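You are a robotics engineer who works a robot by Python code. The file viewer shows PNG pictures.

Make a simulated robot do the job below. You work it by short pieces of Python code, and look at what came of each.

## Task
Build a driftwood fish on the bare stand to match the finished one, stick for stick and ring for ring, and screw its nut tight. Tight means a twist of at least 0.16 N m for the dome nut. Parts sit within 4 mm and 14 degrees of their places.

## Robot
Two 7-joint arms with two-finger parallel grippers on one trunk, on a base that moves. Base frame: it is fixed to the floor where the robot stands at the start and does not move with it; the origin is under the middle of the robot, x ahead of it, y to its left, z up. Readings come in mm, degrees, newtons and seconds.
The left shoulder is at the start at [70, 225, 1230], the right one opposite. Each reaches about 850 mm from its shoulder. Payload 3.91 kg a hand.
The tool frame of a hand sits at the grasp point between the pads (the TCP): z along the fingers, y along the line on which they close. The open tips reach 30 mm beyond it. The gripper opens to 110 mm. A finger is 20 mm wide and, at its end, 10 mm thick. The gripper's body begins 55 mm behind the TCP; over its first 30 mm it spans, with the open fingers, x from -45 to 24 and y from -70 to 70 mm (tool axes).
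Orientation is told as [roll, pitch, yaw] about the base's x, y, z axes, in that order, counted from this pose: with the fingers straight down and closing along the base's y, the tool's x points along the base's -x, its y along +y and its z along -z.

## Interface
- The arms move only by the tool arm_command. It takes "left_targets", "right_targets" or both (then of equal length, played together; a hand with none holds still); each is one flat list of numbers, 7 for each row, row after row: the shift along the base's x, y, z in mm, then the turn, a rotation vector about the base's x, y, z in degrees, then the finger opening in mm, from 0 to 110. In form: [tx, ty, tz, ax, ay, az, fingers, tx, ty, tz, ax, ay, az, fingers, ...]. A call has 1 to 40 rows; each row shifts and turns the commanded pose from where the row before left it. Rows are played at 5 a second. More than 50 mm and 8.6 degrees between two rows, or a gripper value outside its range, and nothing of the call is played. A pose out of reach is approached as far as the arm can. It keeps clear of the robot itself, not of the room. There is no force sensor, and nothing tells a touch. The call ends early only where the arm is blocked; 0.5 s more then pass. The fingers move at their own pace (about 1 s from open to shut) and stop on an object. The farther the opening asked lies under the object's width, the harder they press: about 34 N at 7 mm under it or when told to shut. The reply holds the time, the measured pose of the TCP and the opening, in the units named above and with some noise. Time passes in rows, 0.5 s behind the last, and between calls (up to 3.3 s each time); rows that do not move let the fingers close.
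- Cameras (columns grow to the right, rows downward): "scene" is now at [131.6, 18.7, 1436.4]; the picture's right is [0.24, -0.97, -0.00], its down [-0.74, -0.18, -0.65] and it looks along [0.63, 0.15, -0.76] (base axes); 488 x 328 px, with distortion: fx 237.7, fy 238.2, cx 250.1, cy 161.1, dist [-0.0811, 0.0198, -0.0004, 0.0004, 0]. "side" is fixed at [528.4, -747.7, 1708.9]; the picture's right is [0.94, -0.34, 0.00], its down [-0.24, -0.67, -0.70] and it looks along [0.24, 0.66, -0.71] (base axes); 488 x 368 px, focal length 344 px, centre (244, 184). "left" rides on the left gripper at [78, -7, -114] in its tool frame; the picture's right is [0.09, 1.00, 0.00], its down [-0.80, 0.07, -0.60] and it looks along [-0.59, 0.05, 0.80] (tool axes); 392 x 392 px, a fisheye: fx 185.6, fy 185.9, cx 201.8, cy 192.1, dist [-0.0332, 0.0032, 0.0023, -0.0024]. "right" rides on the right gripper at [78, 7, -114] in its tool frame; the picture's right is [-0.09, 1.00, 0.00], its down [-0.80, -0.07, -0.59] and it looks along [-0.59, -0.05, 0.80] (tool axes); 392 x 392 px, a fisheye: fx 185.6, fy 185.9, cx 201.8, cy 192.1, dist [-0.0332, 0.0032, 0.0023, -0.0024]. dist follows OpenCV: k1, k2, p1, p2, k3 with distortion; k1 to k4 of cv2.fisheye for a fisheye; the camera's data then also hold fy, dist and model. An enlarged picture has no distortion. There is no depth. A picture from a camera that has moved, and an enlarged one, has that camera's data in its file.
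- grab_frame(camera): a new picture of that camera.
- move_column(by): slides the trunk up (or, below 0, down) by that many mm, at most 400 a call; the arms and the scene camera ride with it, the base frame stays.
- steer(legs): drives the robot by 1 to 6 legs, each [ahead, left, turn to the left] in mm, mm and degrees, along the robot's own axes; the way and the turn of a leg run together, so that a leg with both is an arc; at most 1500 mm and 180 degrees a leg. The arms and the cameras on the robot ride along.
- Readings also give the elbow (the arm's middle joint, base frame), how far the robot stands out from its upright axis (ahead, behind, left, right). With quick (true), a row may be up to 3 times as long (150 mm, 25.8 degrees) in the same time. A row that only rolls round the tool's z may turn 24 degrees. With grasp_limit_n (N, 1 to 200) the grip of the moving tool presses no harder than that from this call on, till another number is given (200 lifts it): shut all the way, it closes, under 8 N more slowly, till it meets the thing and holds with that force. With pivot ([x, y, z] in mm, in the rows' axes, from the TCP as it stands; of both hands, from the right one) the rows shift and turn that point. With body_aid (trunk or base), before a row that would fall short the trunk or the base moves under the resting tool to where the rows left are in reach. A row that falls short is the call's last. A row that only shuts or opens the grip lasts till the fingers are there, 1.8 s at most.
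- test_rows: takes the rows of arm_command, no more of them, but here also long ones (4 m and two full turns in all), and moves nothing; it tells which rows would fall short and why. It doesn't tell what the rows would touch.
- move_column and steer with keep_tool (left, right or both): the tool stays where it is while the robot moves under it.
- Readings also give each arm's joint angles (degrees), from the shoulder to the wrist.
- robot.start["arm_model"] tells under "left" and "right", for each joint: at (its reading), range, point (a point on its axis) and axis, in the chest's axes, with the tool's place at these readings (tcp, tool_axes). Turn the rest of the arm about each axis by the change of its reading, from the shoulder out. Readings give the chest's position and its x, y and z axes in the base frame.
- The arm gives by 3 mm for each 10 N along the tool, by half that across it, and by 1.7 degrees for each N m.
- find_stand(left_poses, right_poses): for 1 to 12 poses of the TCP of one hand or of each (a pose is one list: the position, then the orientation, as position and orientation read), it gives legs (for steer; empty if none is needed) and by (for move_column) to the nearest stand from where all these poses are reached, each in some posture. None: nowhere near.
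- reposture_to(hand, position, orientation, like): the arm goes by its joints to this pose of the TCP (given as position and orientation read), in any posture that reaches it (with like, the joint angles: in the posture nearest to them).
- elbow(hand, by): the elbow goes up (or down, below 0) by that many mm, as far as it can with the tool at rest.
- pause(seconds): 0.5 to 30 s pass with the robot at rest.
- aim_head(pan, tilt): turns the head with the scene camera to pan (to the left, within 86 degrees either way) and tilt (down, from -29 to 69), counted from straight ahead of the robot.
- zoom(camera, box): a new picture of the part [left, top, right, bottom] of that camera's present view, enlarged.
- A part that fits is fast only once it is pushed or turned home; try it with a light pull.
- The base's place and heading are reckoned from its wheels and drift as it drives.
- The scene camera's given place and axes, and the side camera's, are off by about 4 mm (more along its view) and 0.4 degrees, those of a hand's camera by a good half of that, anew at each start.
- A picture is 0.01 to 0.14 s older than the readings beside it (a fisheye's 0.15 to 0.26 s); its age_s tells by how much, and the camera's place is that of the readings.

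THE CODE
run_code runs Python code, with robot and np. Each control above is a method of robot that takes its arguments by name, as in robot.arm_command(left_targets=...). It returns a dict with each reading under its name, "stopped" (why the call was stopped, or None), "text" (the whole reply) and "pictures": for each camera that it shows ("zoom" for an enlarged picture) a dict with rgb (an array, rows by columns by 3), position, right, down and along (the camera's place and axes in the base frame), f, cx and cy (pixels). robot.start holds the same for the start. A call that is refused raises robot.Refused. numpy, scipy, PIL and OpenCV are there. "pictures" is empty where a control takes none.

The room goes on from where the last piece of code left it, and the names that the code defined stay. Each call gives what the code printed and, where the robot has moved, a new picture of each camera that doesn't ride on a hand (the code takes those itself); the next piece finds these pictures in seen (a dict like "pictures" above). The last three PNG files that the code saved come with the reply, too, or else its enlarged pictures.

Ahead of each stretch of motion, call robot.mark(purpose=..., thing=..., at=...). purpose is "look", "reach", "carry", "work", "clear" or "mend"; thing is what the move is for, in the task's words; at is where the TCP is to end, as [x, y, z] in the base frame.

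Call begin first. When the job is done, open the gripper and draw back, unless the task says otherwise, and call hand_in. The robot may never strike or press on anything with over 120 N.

Request:
begin()

```text
The code runs in /workdir/runs/start0.
t: 0.0
left_position: [421.0, 237.1, 1052.6]
left_orientation: [-0.1, 0.1, 0.0]
left_gripper_width: 110.0
left_joint angles: [126.2, 54.0, -116.3, 118.2, -83.8, 19.8, 150.5]
left_elbow: [229.6, 455.7, 1336.0]
right_position: [400.4, -191.4, 1033.5]
right_orientation: [0.0, 0.2, 0.0]
right_gripper_width: 109.8
right_joint angles: [117.7, 50.2, -107.8, 122.9, -83.7, 16.6, 160.9]
right_elbow: [255.0, -442.5, 1319.6]
trunk travel left (down, up): [-725.0, 215.0]
robot x, y, heading: [-3.2, 1.3, -0.0]
stands out: [472.0, 265.0, 532.0, 514.0]
chest position: [4.0, -0.6, 1230.0]
chest axes: [[1.0, 0.0, -0.0037], [0.0, 1.0, -0.0002], [0.0037, 0.0002, 1.0]]
head pan, tilt: [13.6, 49.3]
at 0 s; pictures: scene, side
```

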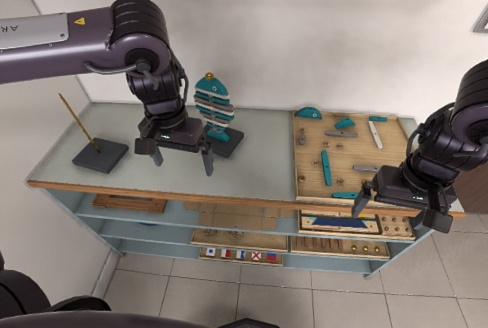

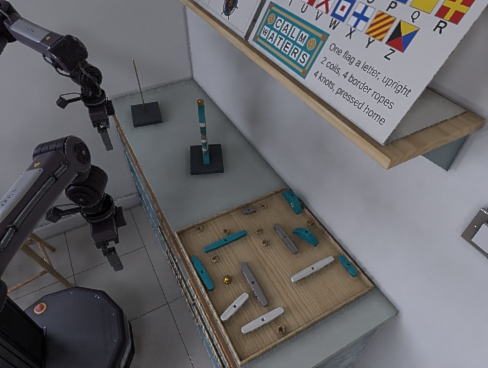

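```python
import numpy as np, cv2
from PIL import Image
print(robot.start.keys())
for k,v in robot.start['pictures'].items():
    print(k,{a:b for a,b in v.items() if a!='rgb'})
print(robot.start['arm_model'])
r=robot.zoom(camera='scene',box=[180,60,260,165]); print(r['text'])
print({a:b for a,b in r['pictures']['zoom'].items() if a!='rgb'}, r['pictures']['zoom']['rgb'].shape)
zs1=r['pictures']['zoom']
r=robot.zoom(camera='side',box=[170,180,390,368]); zs2=r['pictures']['zoom']
r=robot.zoom(camera='scene',box=[280,95,420,215]); zs3=r['pictures']['zoom']
```

```text
dict_keys(['stopped', 'text', 't', 'left_position', 'left_orientation', 'left_gripper_width', 'left_joint angles', 'left_elbow', 'right_position', 'right_orientation', 'right_gripper_width', 'right_joint angles', 'right_elbow', 'trunk travel left (down, up)', 'robot x, y, heading', 'stands out', 'chest position', 'chest axes', 'head pan, tilt', 'pictures', 'arm_model'])
scene {'position': array([ 131.6,   18.7, 1436.4]), 'right': array([ 2.355e-01, -9.719e-01, -7.000e-04]), 'down': array([-0.7394, -0.1787, -0.6491]), 'along': array([ 0.6307,  0.1534, -0.7607]), 'f': 237.7, 'cx': 250.1, 'cy': 161.1, 'fy': 238.2, 'dist': array([-0.0811,  0.0198, -0.0004,  0.0004,  0.    ]), 'model': 'radial', 'age_s': 0.09}
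right {'position': array([ 320.7, -184.5, 1148.3]), 'right': array([ 0.0885,  0.9961, -0.0012]), 'down': array([ 0.802 , -0.0705,  0.5931]), 'along': array([ 0.5908, -0.0534, -0.805 ]), 'f': 185.6, 'cx': 201.8, 'cy': 192.1, 'fy': 185.9, 'dist': array([-0.0332,  0.0032,  0.0023, -0.0024]), 'model': 'fisheye', 'age_s': 0.197}
left {'position': array([ 343.9,  230.9, 1166.7]), 'right': array([-8.760e-02,  9.962e-01, -3.000e-04]), 'down': array([0.8014, 0.0705, 0.5941]), 'along': array([ 0.5918,  0.0518, -0.8044]), 'f': 185.6, 'cx': 201.8, 'cy': 192.1, 'fy': 185.9, 'dist': array([-0.0332,  0.0032,  0.0023, -0.0024]), 'model': 'fisheye', 'age_s': 0.185}
side {'position': array([ 528.4, -747.7, 1708.9]), 'right': array([ 0.9401, -0.341 ,  0.    ]), 'down': array([-0.2434, -0.6711, -0.7002]), 'along': array([ 0.2388,  0.6583, -0.7139]), 'f': 343.7, 'cx': 244.0, 'cy': 184.0, 'age_s': 0.083}
{'left': {'at': [126.23, 54.01, -116.25, 118.16, -83.81, 19.75, 150.45], 'range': [[-66.0, 170.0], [-23.0, 147.0], [-147.0, 147.0], [2.0, 144.0], [-84.0, 84.0], [-115.0, 115.0], [-172.0, 172.0]], 'point': [[65.4, 154.8, 0.5], [65.4, 224.8, 0.5], [108.0, 297.6, 31.9], [224.2, 457.0, 106.8], [389.6, 225.0, 85.5], [412.1, 237.5, 15.1], [412.5, 237.6, -39.9]], 'axis': [[0.0, -1.0, -0.0002], [-0.5941, -0.0001, 0.8044], [-0.4727, -0.809, -0.3493], [0.2449, 0.2601, -0.934], [-0.8163, -0.4645, -0.3434], [-0.4937, 0.8696, -0.0028], [-0.0064, -0.0004, 1.0]], 'slides': [False, False, False, False, False, False, False], 'tcp': [413.3, 237.6, -174.9], 'tool_axes': [[-1.0, -0.0007, -0.0064], [-0.0007, 1.0, 0.0004], [0.0064, 0.0004, -1.0]]}, 'right': {'at': [117.71, 50.23, -107.85, 122.93, -83.75, 16.56, 160.9], 'range': [[-66.0, 170.0], [-23.0, 147.0], [-147.0, 147.0], [2.0, 144.0], [-84.0, 84.0], [-115.0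, 115.0], [-172.0, 172.0]], 'point': [[65.4, -155.2, 0.4], [65.4, -225.2, 0.4], [116.3, -294.4, 27.4], [250.8, -443.6, 91.7], [370.3, -185.2, 68.3], [390.9, -192.2, -3.5], [391.2, -192.2, -58.5]], 'axis': [[0.0, -1.0, -0.0002], [0.4683, 0.0002, -0.8835], [0.5653, -0.7686, 0.2995], [-0.2377, 0.1959, 0.9514], [0.9039, -0.3141, 0.2905], [0.3277, 0.9448, 0.0018], [0.0059, -0.0002, -1.0]], 'slides': [False, False, False, False, False, False, False], 'tcp': [392.0, -192.2, -193.5], 'tool_axes': [[-1.0, 0.0006, -0.0059], [0.0006, 1.0, -0.0002], [0.0059, -0.0002, -1.0]]}}
3.06 times; it has an f, cx and cy of its own
{'position': array([ 131.6,   18.7, 1436.4]), 'right': array([ 2.355e-01, -9.719e-01, -7.000e-04]), 'down': array([-0.7394, -0.1787, -0.6491]), 'along': array([ 0.6307,  0.1534, -0.7607]), 'f': 728.2, 'cx': 338.3, 'cy': 315.4, 'age_s': 0.09} (327, 488, 3)
at 0 s; pictures: 002_zoom.png, 003_zoom.png, 004_zoom.png
```

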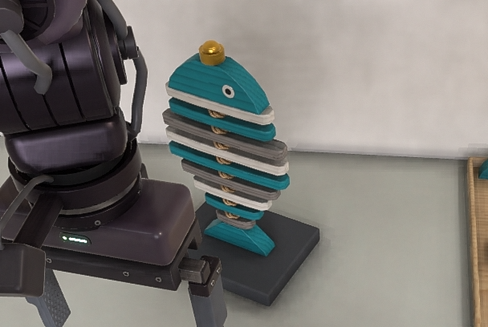

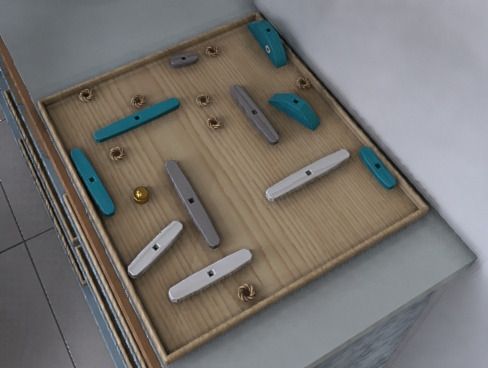

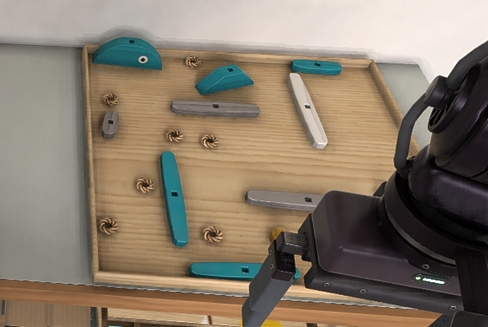

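```python
def Z(cam,box,name=None,scale=2):
    r=robot.zoom(camera=cam,box=box); p=r['pictures']['zoom']
    print(r['text'], {a:b for a,b in p.items() if a in('f','cx','cy')})
    if name:
        im=Image.fromarray(p['rgb']); im=im.resize((im.width*scale,im.height*scale),Image.LANCZOS); im.save(name)
    return p
a1=Z('scene',[175,66,257,120],'a1.png')
a2=Z('scene',[175,108,257,162],'a2.png')
a3=Z('side',[150,95,260,178],'a3.png')
```

```text
5.83 times; it has an f, cx and cy of its own {'f': 1385.8, 'cx': 447.2, 'cy': 565.8}
5.89 times; it has an f, cx and cy of its own {'f': 1399.5, 'cx': 447.4, 'cy': 318.9}
4.43 times; it has an f, cx and cy of its own {'f': 1524.0, 'cx': 416.9, 'cy': 394.6}
at 0 s; pictures: a1.png, a2.png, a3.png
```

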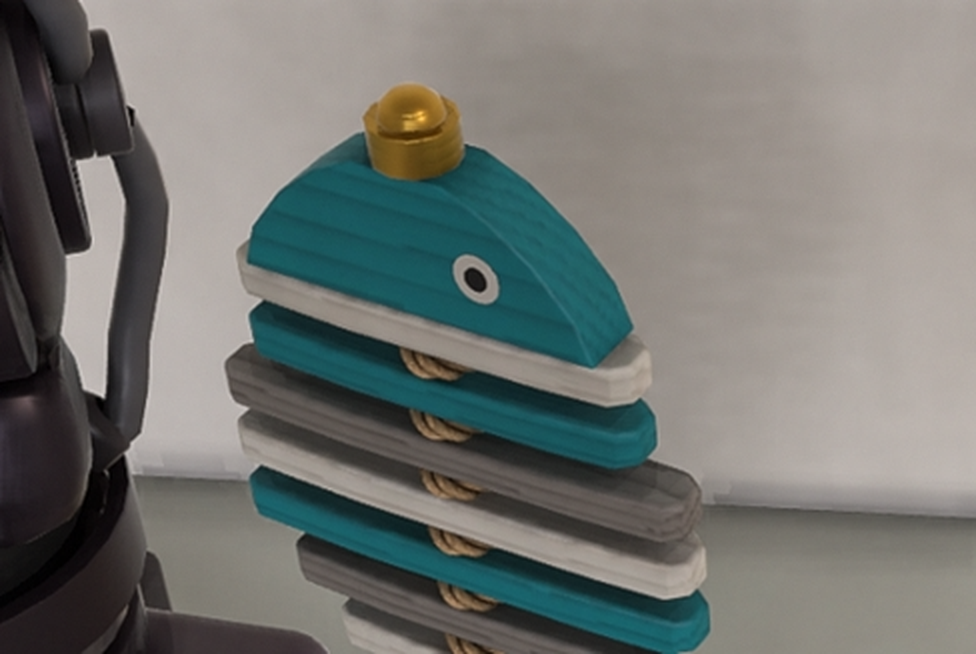

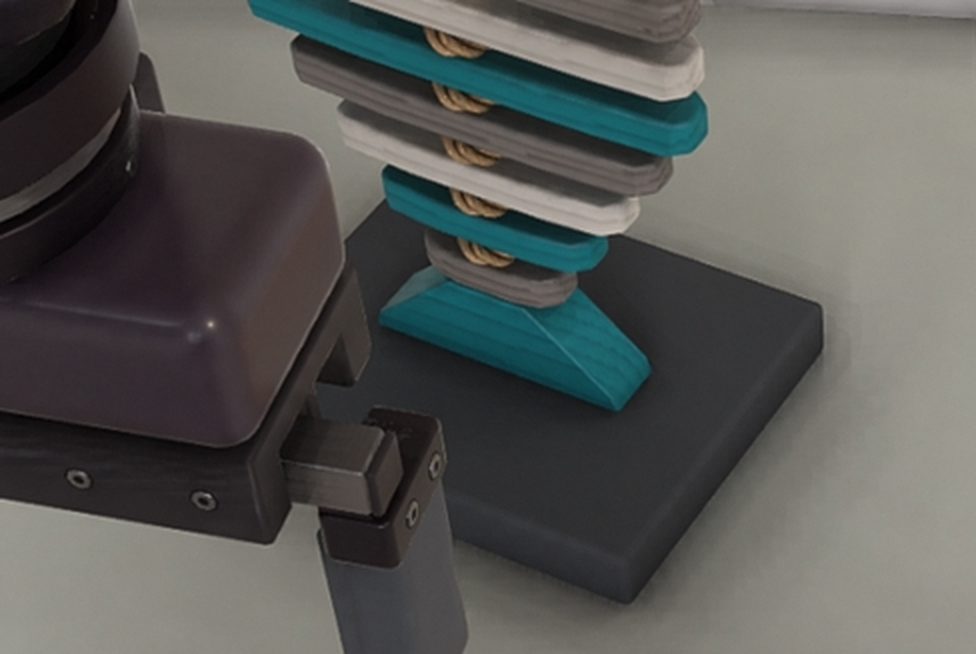

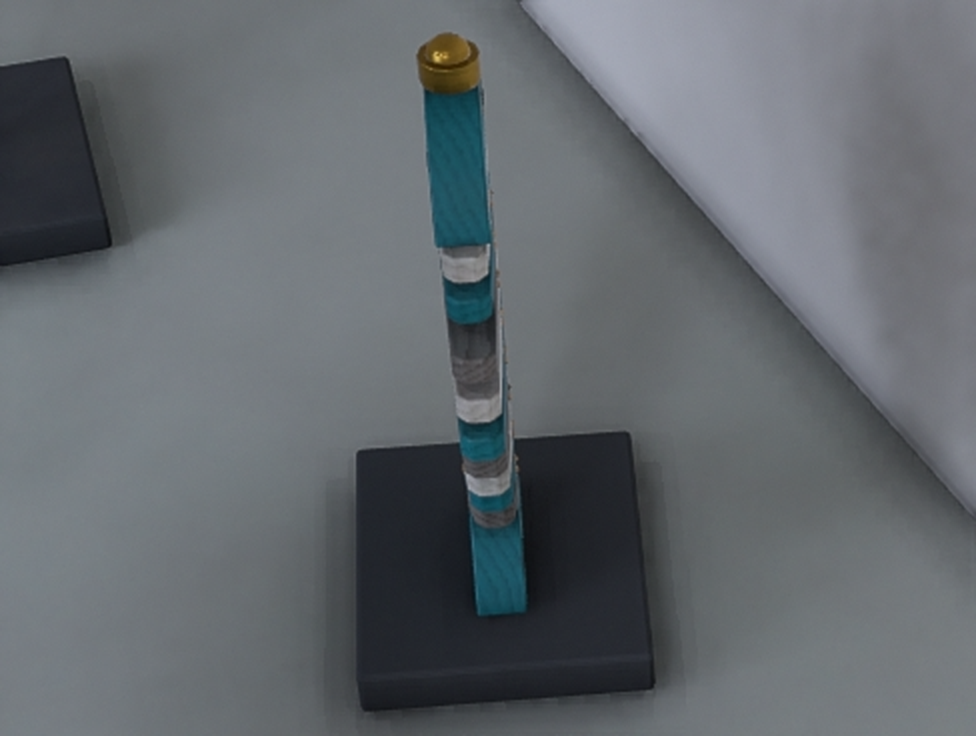

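```python
b1=Z('scene',[35,85,155,180],'b1.png')
b2=Z('side',[90,50,195,130],'b2.png')
b3=Z('scene',[35,85,100,130],'b3.png')
```

```text
3.24 times; it has an f, cx and cy of its own {'f': 770.0, 'cx': 772.5, 'cy': 262.2}
4.60 times; it has an f, cx and cy of its own {'f': 1581.1, 'cx': 710.9, 'cy': 616.4}
6.53 times; it has an f, cx and cy of its own {'f': 1552.1, 'cx': 1501.1, 'cy': 532.8}
at 0 s; pictures: b1.png, b2.png, b3.png
```

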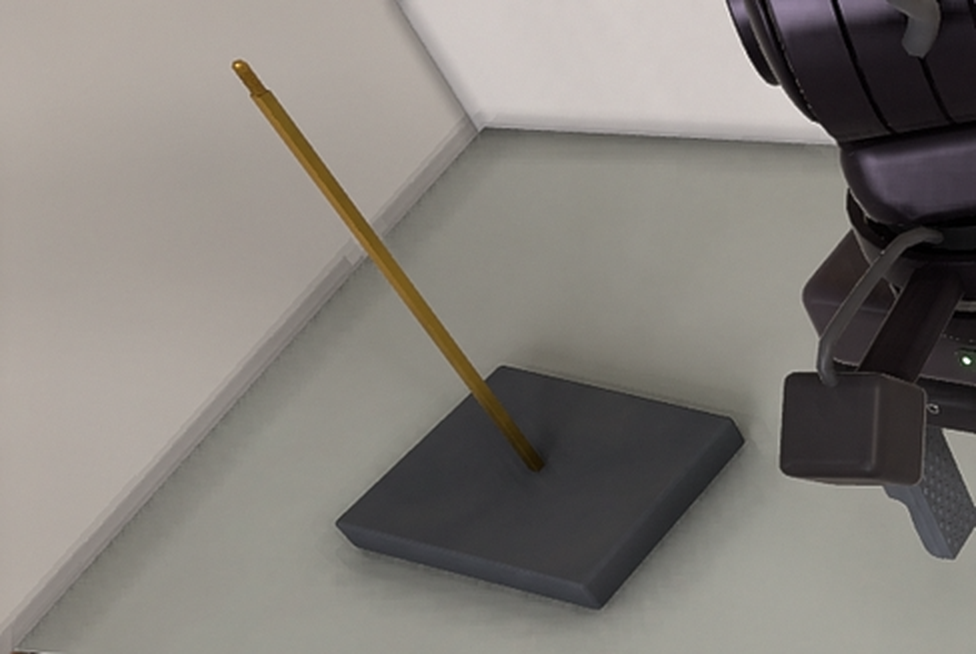

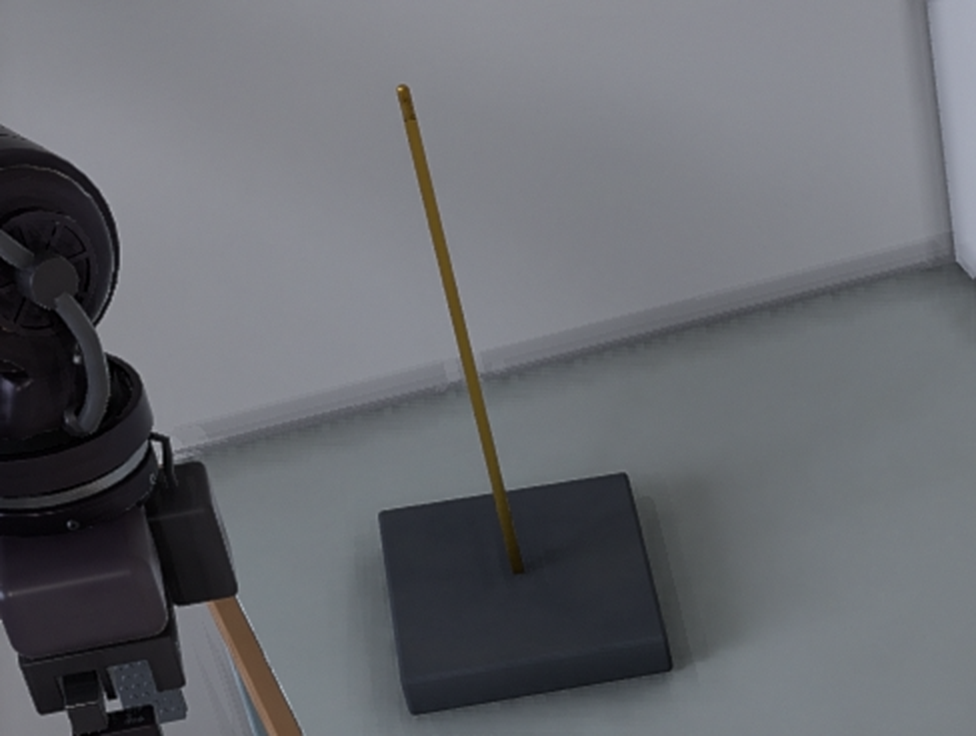

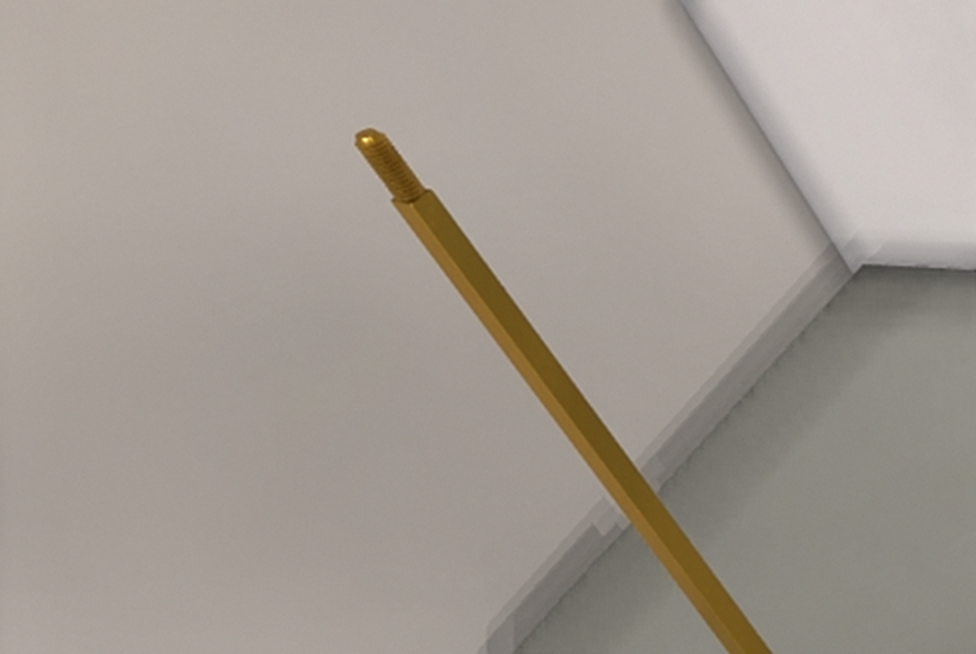

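```python
c1=Z('side',[175,205,285,288],'c1.png')
c2=Z('side',[255,185,365,290],'c2.png')
c3=Z('side',[195,260,315,350],'c3.png')
```

```text
4.43 times; it has an f, cx and cy of its own {'f': 1524.0, 'cx': 306.1, 'cy': -93.1}
3.51 times; it has an f, cx and cy of its own {'f': 1204.7, 'cx': 12.7, 'cy': -3.5}
4.07 times; it has an f, cx and cy of its own {'f': 1397.8, 'cx': 199.3, 'cy': -308.1}
at 0 s; pictures: c1.png, c2.png, c3.png
```

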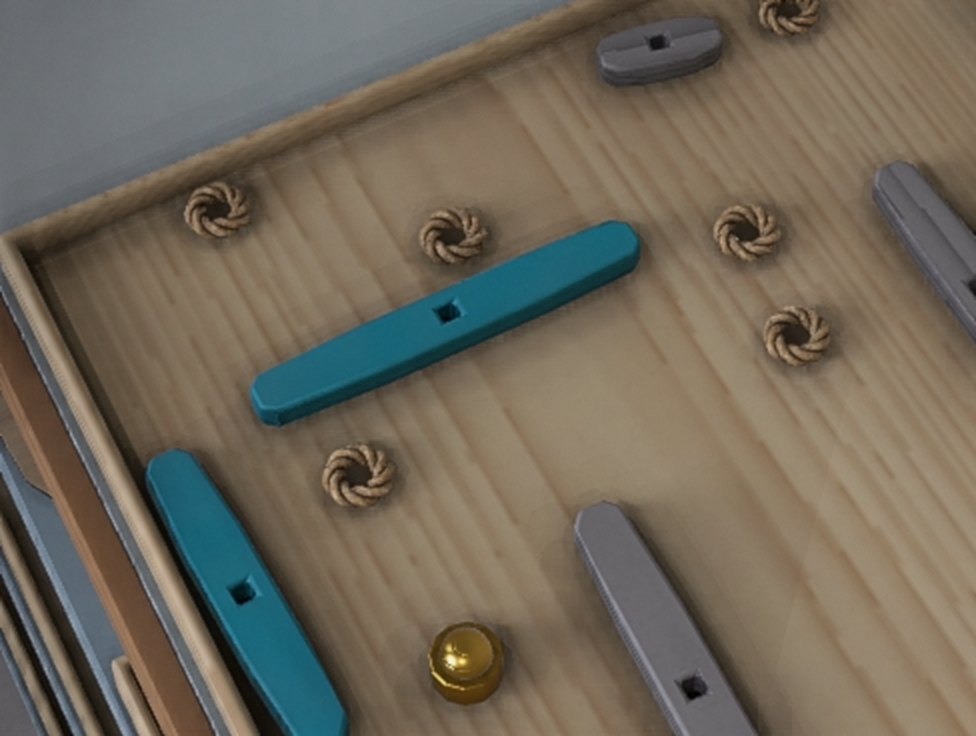

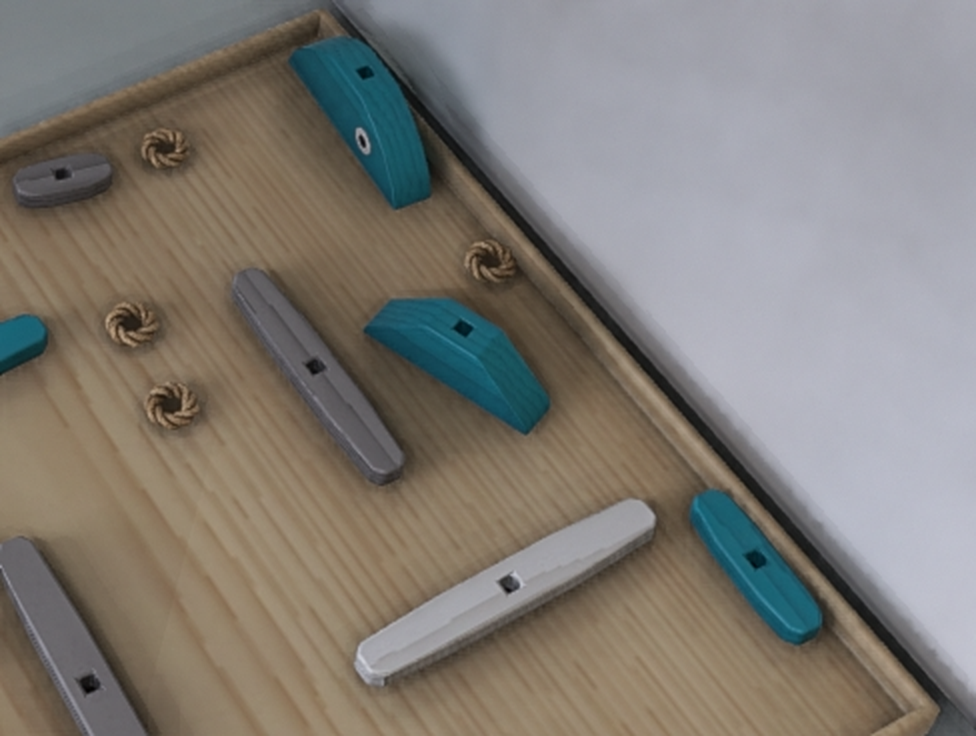

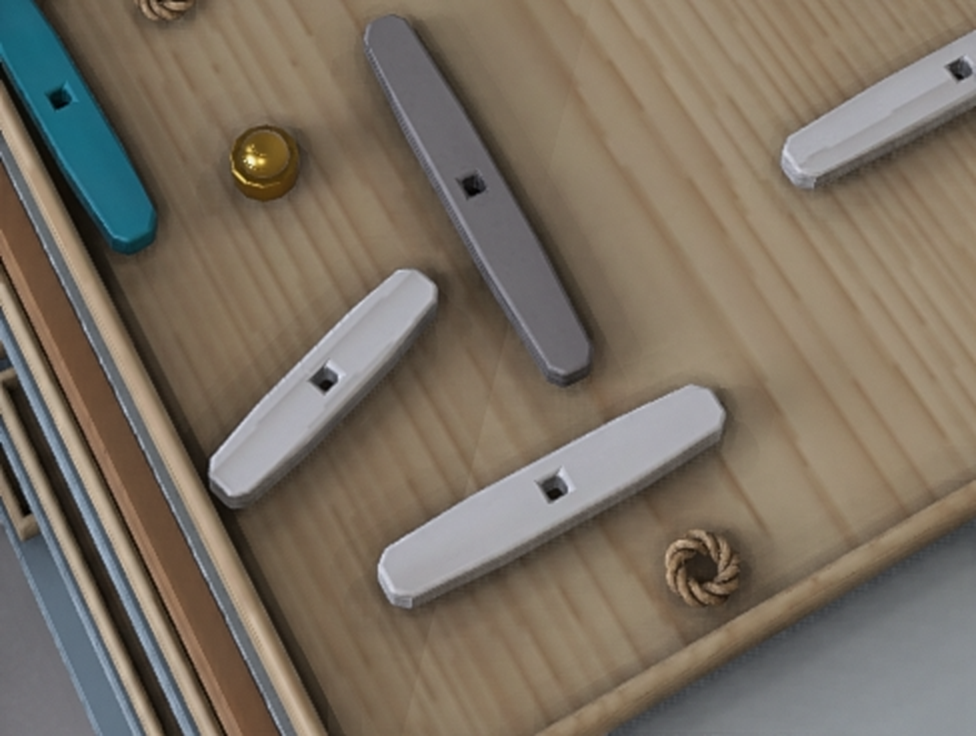

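```python
def ray(p,u,v,s=1):
    u=u/s; v=v/s
    fy=p.get('fy',p['f'])
    x=(u-p['cx'])/p['f']; y=(v-p['cy'])/fy
    m=p.get('model')
    if m=='fisheye':
        pt=cv2.fisheye.undistortPoints(np.array([[[x,y]]],float),np.eye(3),np.array(p['dist'],float)); x,y=pt[0,0]
    elif m=='radial':
        pt=cv2.undistortPoints(np.array([[[x,y]]],float),np.eye(3),np.array(p['dist'],float)); x,y=pt[0,0]
    d=x*np.array(p['right'])+y*np.array(p['down'])+np.array(p['along'])
    return np.array(p['position'],float), d/np.linalg.norm(d)
def onz(p,u,v,z,s=1):
    o,d=ray(p,u,v,s); return o+d*(z-o[2])/d[2]
def tri(*rays):
    A=np.zeros((3,3)); b=np.zeros(3)
    for o,d in rays:
        M=np.eye(3)-np.outer(d,d); A+=M; b+=M@o
    X=np.linalg.solve(A,b)
    return X,[round(float(np.linalg.norm(np.cross(X-o,d))),2) for o,d in rays]
def proj(p,X,s=1):
    X=np.atleast_2d(np.array(X,float))-np.array(p['position'])
    x=X@np.array(p['right']); y=X@np.array(p['down']); z=X@np.array(p['along'])
    x=x/z; y=y/z
    m=p.get('model')
    if m=='fisheye':
        r=np.hypot(x,y); th=np.arctan(r); k=p['dist']
        td=th*(1+k[0]*th**2+k[1]*th**4+k[2]*th**6+k[3]*th**8); x=x*td/np.maximum(r,1e-9); y=y*td/np.maximum(r,1e-9)
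    elif m=='radial':
        k1,k2,p1,p2,k3=p['dist']; r2=x*x+y*y; g=1+k1*r2+k2*r2**2+k3*r2**3
        x,y=x*g+2*p1*x*y+p2*(r2+2*x*x), y*g+p1*(r2+2*y*y)+2*p2*x*y
    return np.squeeze(np.stack([x*p['f']+p['cx'],y*p.get('fy',p['f'])+p['cy']],1)*s)
np.set_printoptions(precision=1,suppress=True)
print('rod tip',tri(ray(b3,367,133,2),ray(b2,403,87,2)))
print('rod shoulder',tri(ray(b3,413,197,2),ray(b2,410,120,2)))
print('rod foot',tri(ray(b1,537,466,2),ray(b2,517,571,2)))
for n,p,q in [('c near left',(336,523),(380,512)),('far left',(501,366),(626,474)),('far right',(733,419),(667,643)),('near right',(593,587),(407,685))]:
    print(n,tri(ray(b1,*p,2),ray(b2,*q,2)))
print('nut top',tri(ray(a1,410,90,2),ray(a3,447,38,2)))
print('model base far right',tri(ray(a2,822,306,2),ray(a3,651,657,2)))
print('model base near right',tri(ray(a2,632,567,2),ray(a3,362,677,2)))
print('model base near right bot',tri(ray(a2,632,602,2),ray(a3,364,710,2)))
print('hole teal long',tri(ray(zs3,174,194),ray(c1,447,312,2)))
print('hole gray med',tri(ray(zs3,215,106),ray(c2,315,367,2)))
print('hole white',tri(ray(zs3,308,106),ray(c2,510,583,2)))
print('hole tail',tri(ray(zs3,229,69),ray(c2,463,328,2)))
print('hole head',tri(ray(zs3,131,41),ray(c2,365,72,2)))
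print('ring',tri(ray(zs3,210,141),ray(c2,172,404,2)))
print('ring',tri(ray(zs3,108,226),ray(c1,216,209,2)))
```

```text
rod tip (array([ 563.7,  700.6, 1056.3]), [5.95, 5.95])
rod shoulder (array([ 563.4,  700.6, 1040.7]), [5.92, 5.92])
rod foot (array([564.1, 701.9, 797.9]), [5.97, 5.97])
c near left (array([504.7, 786. , 794.2]), [5.28, 5.28])
far left (array([632.3, 779. , 794.6]), [5.81, 5.81])
far right (array([625.2, 619.4, 794. ]), [6.37, 6.37])
near right (array([498.3, 621.7, 795.7]), [4.46, 4.46])
nut top (array([ 744.9,  292.9, 1065.5]), [5.59, 5.59])
model base far right (array([789. , 201.2, 799. ]), [5.34, 5.34])
model base near right (array([665.8, 229.9, 798.3]), [3.27, 3.27])
model base near right bot (array([665.4, 230.5, 780.1]), [4.92, 4.92])
hole teal long (array([ 695. , -119.6,  797.8]), [4.93, 4.93])
hole gray med (array([ 881.1, -174.1,  798. ]), [5.95, 5.95])
hole white (array([ 910.7, -307.3,  801.1]), [5.35, 5.35])
hole tail (array([ 946.3, -189.7,  818.6]), [6.46, 6.46])
hole head (array([968. , -37.9, 828.2]), [6.35, 6.35])
ring (array([ 812.4, -167.9,  791.9]), [4.89, 4.89])
ring (array([628.8, -40.7, 790. ]), [4.43, 4.43])
at 0 s; pictures: none, as the robot has not moved
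```

```python
S0=robot.start['pictures']['scene']; D0=robot.start['pictures']['side']
for n,uv in [('front left',(26,181)),('front mid',(250,201)),('front right',(465,213)),('back left',(91,102)),('back right',(415,117))]:
    print(n,onz(S0,*uv,778))
for n,uv in [('front left',(112,99)),('back left',(193,78)),('back right',(398,313)),('front',(215,360))]:
    print('side',n,onz(D0,*uv,778))
for n,uv in [('foot l',(118,254)),('foot r',(368,276))]:
    print(n,onz(S0,*uv,0))
Image.fromarray(robot.start['pictures']['left']['rgb']).resize((784,784),Image.LANCZOS).save('l.png')
Image.fromarray(robot.start['pictures']['right']['rgb']).resize((784,784),Image.LANCZOS).save('r.png')
d1=Z('side',[0,190,240,368],'d1.png')
```

```text
front left [395.1 916.6 778. ]
front mid [515.  112.4 778. ]
front right [ 626.4 -574.8  778. ]
back left [861.7 992.5 778. ]
back right [1106.9 -512.1  778. ]
side front left [421.6 896.8 778. ]
side back left [854.4 964.5 778. ]
side back right [1070.4 -506.   778. ]
side front [ 558.6 -449.6  778. ]
foot l [406.1 919.6   0. ]
foot r [ 636.2 -558.2    0. ]
2.03 times; it has an f, cx and cy of its own {'f': 698.9, 'cx': 496.1, 'cy': -6.1}
at 0 s; pictures: l.png, r.png, d1.png
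```

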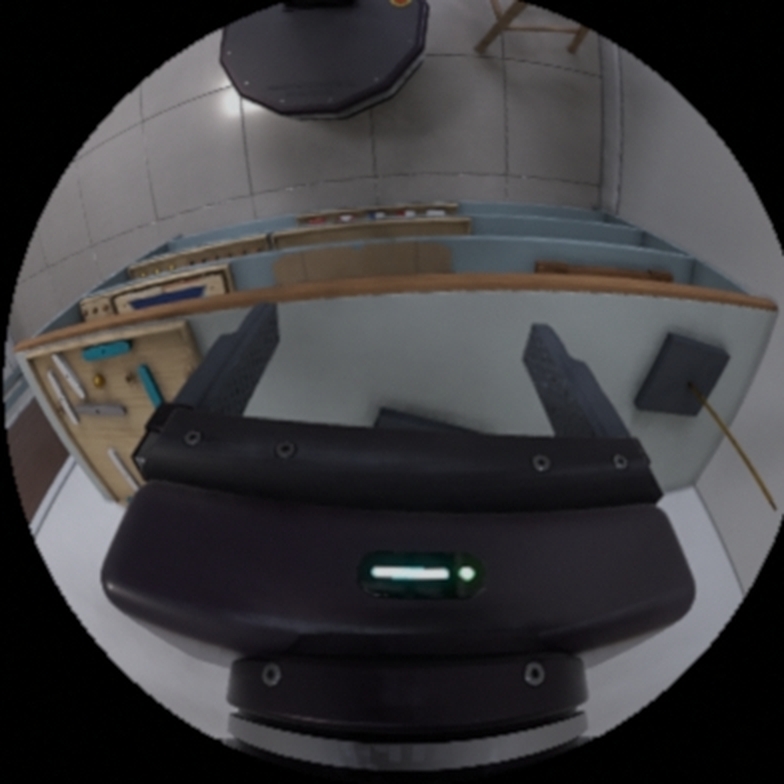

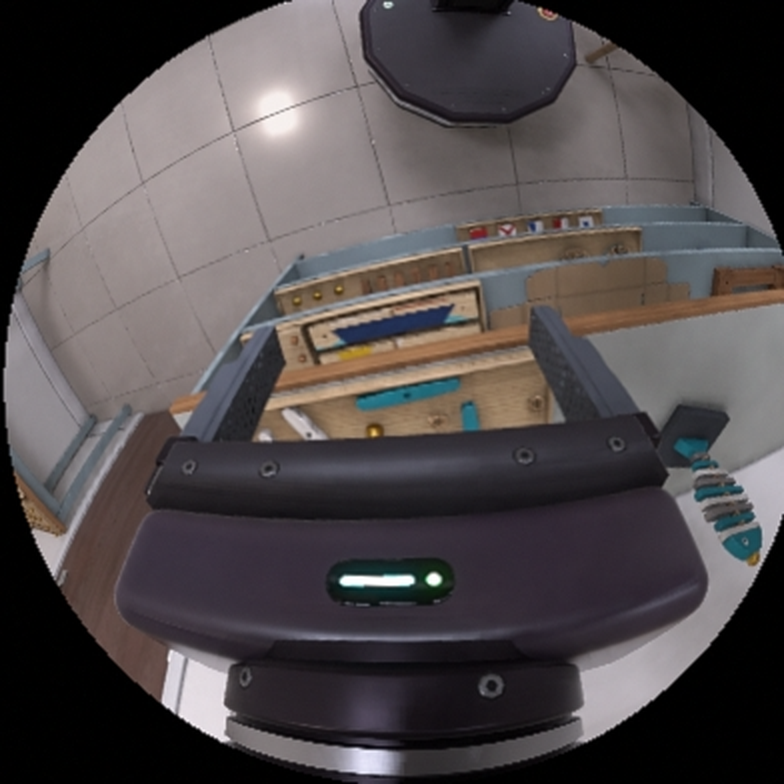

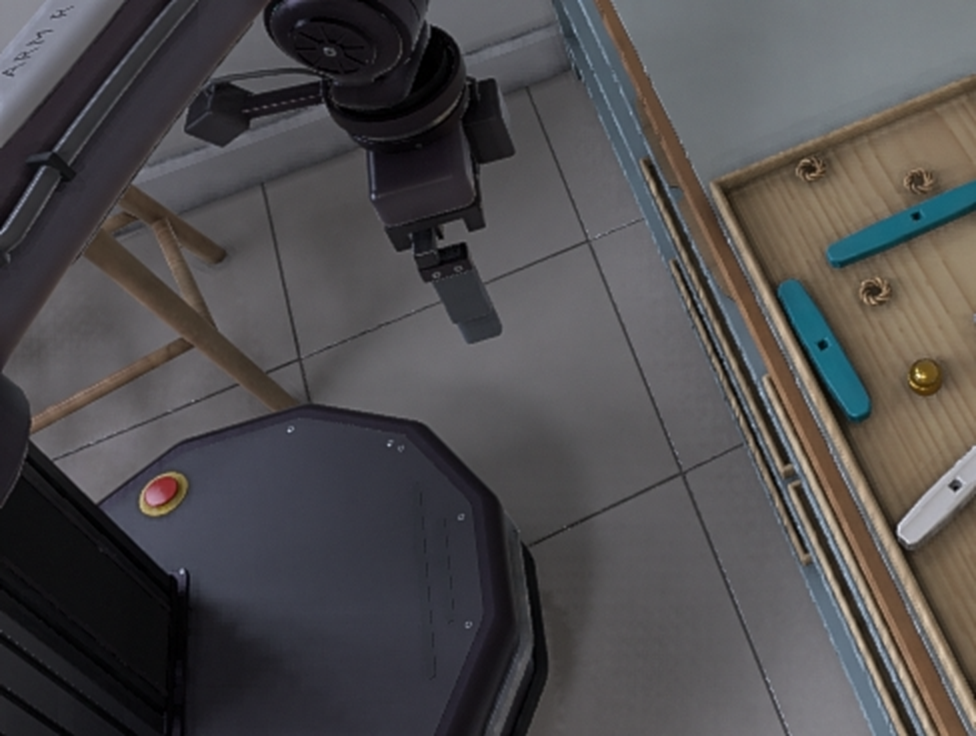

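```python
import time
ang=np.radians(8.7); U=np.array([np.cos(ang),np.sin(ang),0]); W=np.array([-np.sin(ang),np.cos(ang),0])
def uw(X): return np.array([X@U,X@W,X[2]])
def onu(p,u,v,uu,s=1):
    o,d=ray(p,u,v,s); return o+d*(uu-o@U)/(d@U)
print('back wall pts', uw(onz(D0,193,78,778)), uw(onz(D0,398,313,778)))
P=onu(D0,485,119,985); print('shelf at wall',uw(P))
print('shelf front corner',uw(onz(D0,388,151,P[2])), uw(onz(D0,200,0,P[2])))
print('bracket bottom',uw(onu(D0,447,170,985)))
L0=robot.start['pictures']['left']; R0=robot.start['pictures']['right']
for n,q in [('stool foot1',(480,50)),('foot2',(573,50)),('skirting',(600,170)),('skirt2',(603,50))]:
    X=onz(L0,*q,0,2); print(n,X,uw(X))
X=onz(d1,222,258,0,2); print(X,uw(X))
X=onz(R0,590,58,0,2); print(X,uw(X))
for q in [(310,405),(420,422),(497,498),(523,580)]:
    print([ (z,onz(d1,*q,z,2)[:2]) for z in (200,250,300)])
e1=Z('right',[325,190,392,295],'e1.png')
e2=Z('side',[180,0,488,200],'e2.png')
```

```text
back wall pts [990.4 824.2 778. ] [ 981.6 -662.1  778. ]
shelf at wall [ 985.  -594.  1379.3]
shelf front corner [ 784.5 -577.4 1379.3] [ 804.3  164.2 1379.3]
bracket bottom [ 985.  -582.2 1254.2]
stool foot1 [-34.9 423.3   0. ] [ 29.6 423.7   0. ]
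foot2 [-132.9  719.1    0. ] [-22.6 731.    0. ]
skirting [274.9 872.7   0. ] [403.7 821.1   0. ]
skirt2 [-181.9  827.7    0. ] [-54.6 845.7   0. ]
[-128.1  694.     0. ] [-21.7 705.4   0. ]
[-41.1 429.3   0. ] [ 24.3 430.6   0. ]
[(200, array([ 49.9, 273.2])), (250, array([ 65.8, 239.4])), (300, array([ 81.6, 205.6]))]
[(200, array([169.3, 207.2])), (250, array([181.2, 175.5])), (300, array([193.1, 143.9]))]
[(200, array([243.4,  83.7])), (250, array([252.9,  56.1])), (300, array([262.3,  28.6]))]
[(200, array([259.8, -18.4])), (250, array([268.7, -42.6])), (300, array([277.6, -66.7]))]
0.98 times; it has an f, cx and cy of its own {'f': 181.2, 'cx': 3.3, 'cy': 3.3}
1.58 times; it has an f, cx and cy of its own {'f': 544.6, 'cx': 101.4, 'cy': 291.5}
at 0 s; pictures: e1.png, e2.png
```

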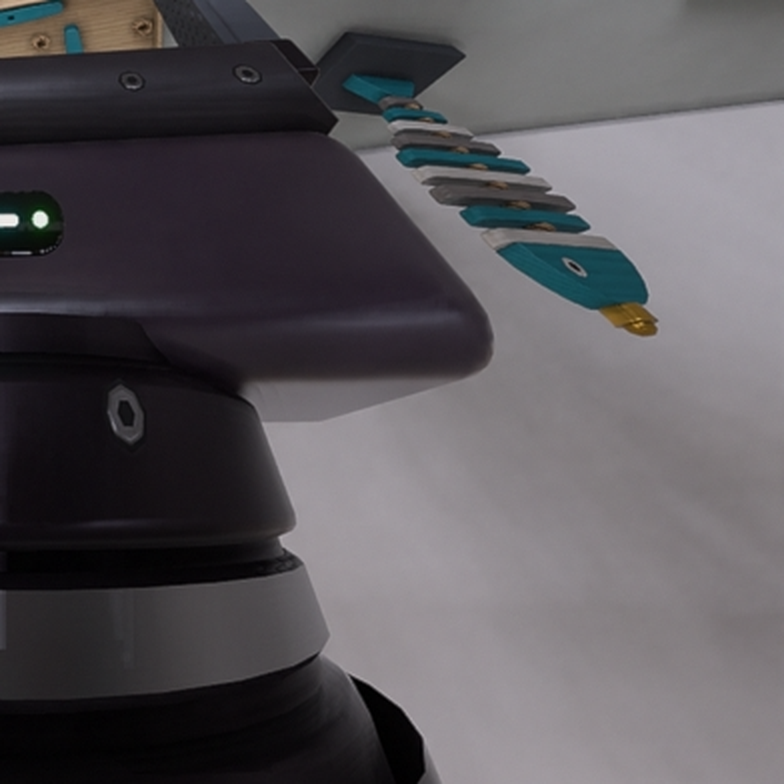

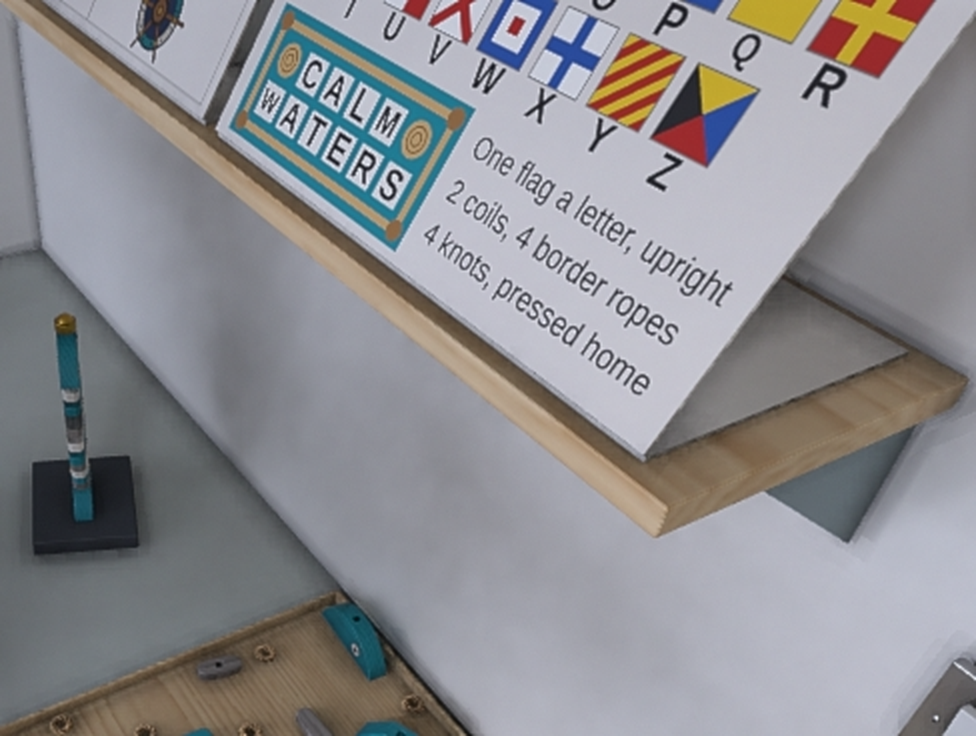

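```python
f1=Z('scene',[285,100,350,143],'f1.png')
f2=Z('scene',[335,102,410,152],'f2.png')
f3=Z('scene',[288,158,368,208],'f3.png')
```

```text
7.31 times; it has an f, cx and cy of its own {'f': 1737.5, 'cx': -255.7, 'cy': 457.0}
6.07 times; it has an f, cx and cy of its own {'f': 1442.0, 'cx': -520.5, 'cy': 377.1}
5.91 times; it has an f, cx and cy of its own {'f': 1404.0, 'cx': -224.3, 'cy': 31.4}
at 0 s; pictures: f1.png, f2.png, f3.png
```

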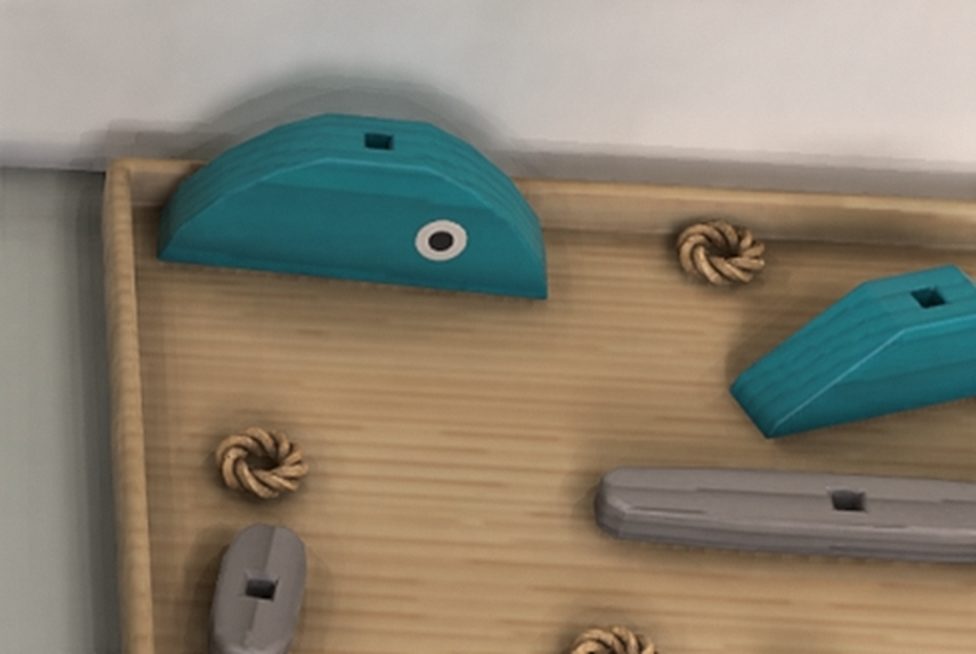

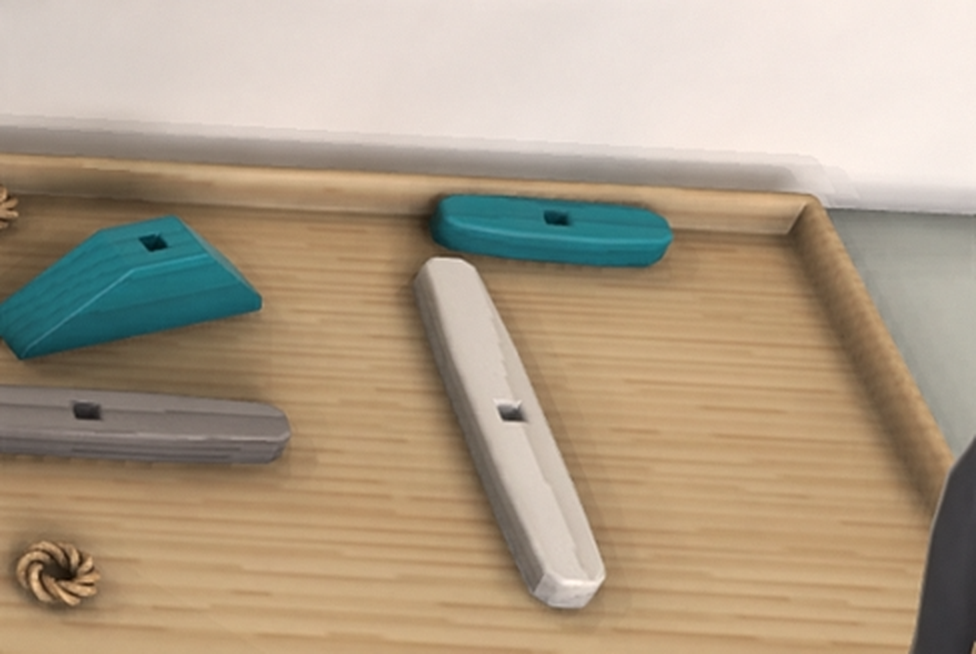

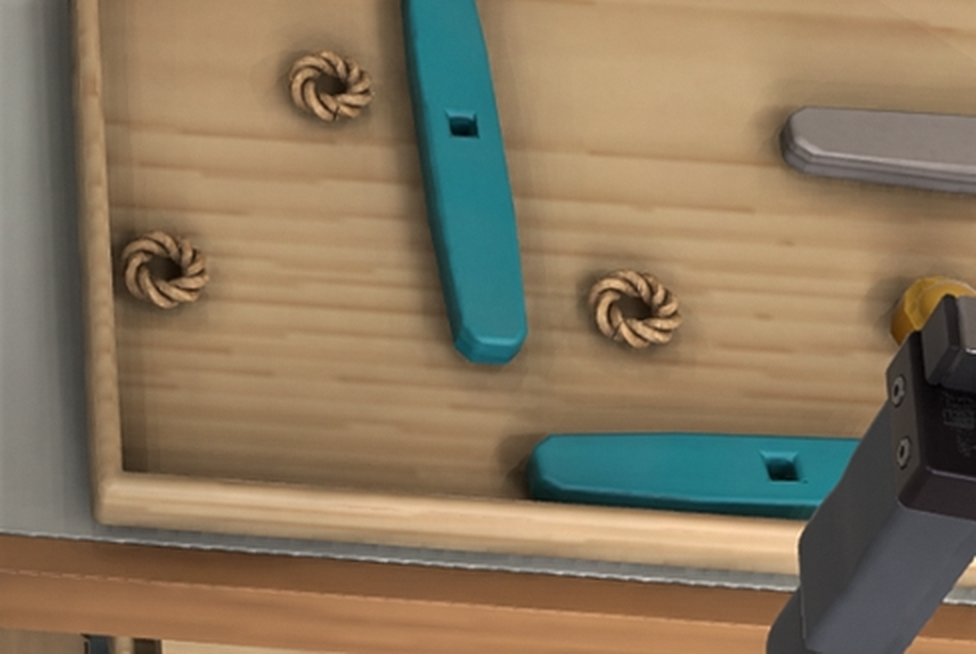

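```python
g1=Z('side',[235,180,315,240],'g1.png')
g2=Z('side',[300,238,385,302],'g2.png')
g3=Z('side',[170,225,255,300],'g3.png')
```

```text
6.10 times; it has an f, cx and cy of its own {'f': 2096.7, 'cx': 54.9, 'cy': 25.4}
5.74 times; it has an f, cx and cy of its own {'f': 1973.4, 'cx': -321.5, 'cy': -309.7}
4.91 times; it has an f, cx and cy of its own {'f': 1686.5, 'cx': 398.6, 'cy': -201.2}
at 0 s; pictures: g1.png, g2.png, g3.png
```

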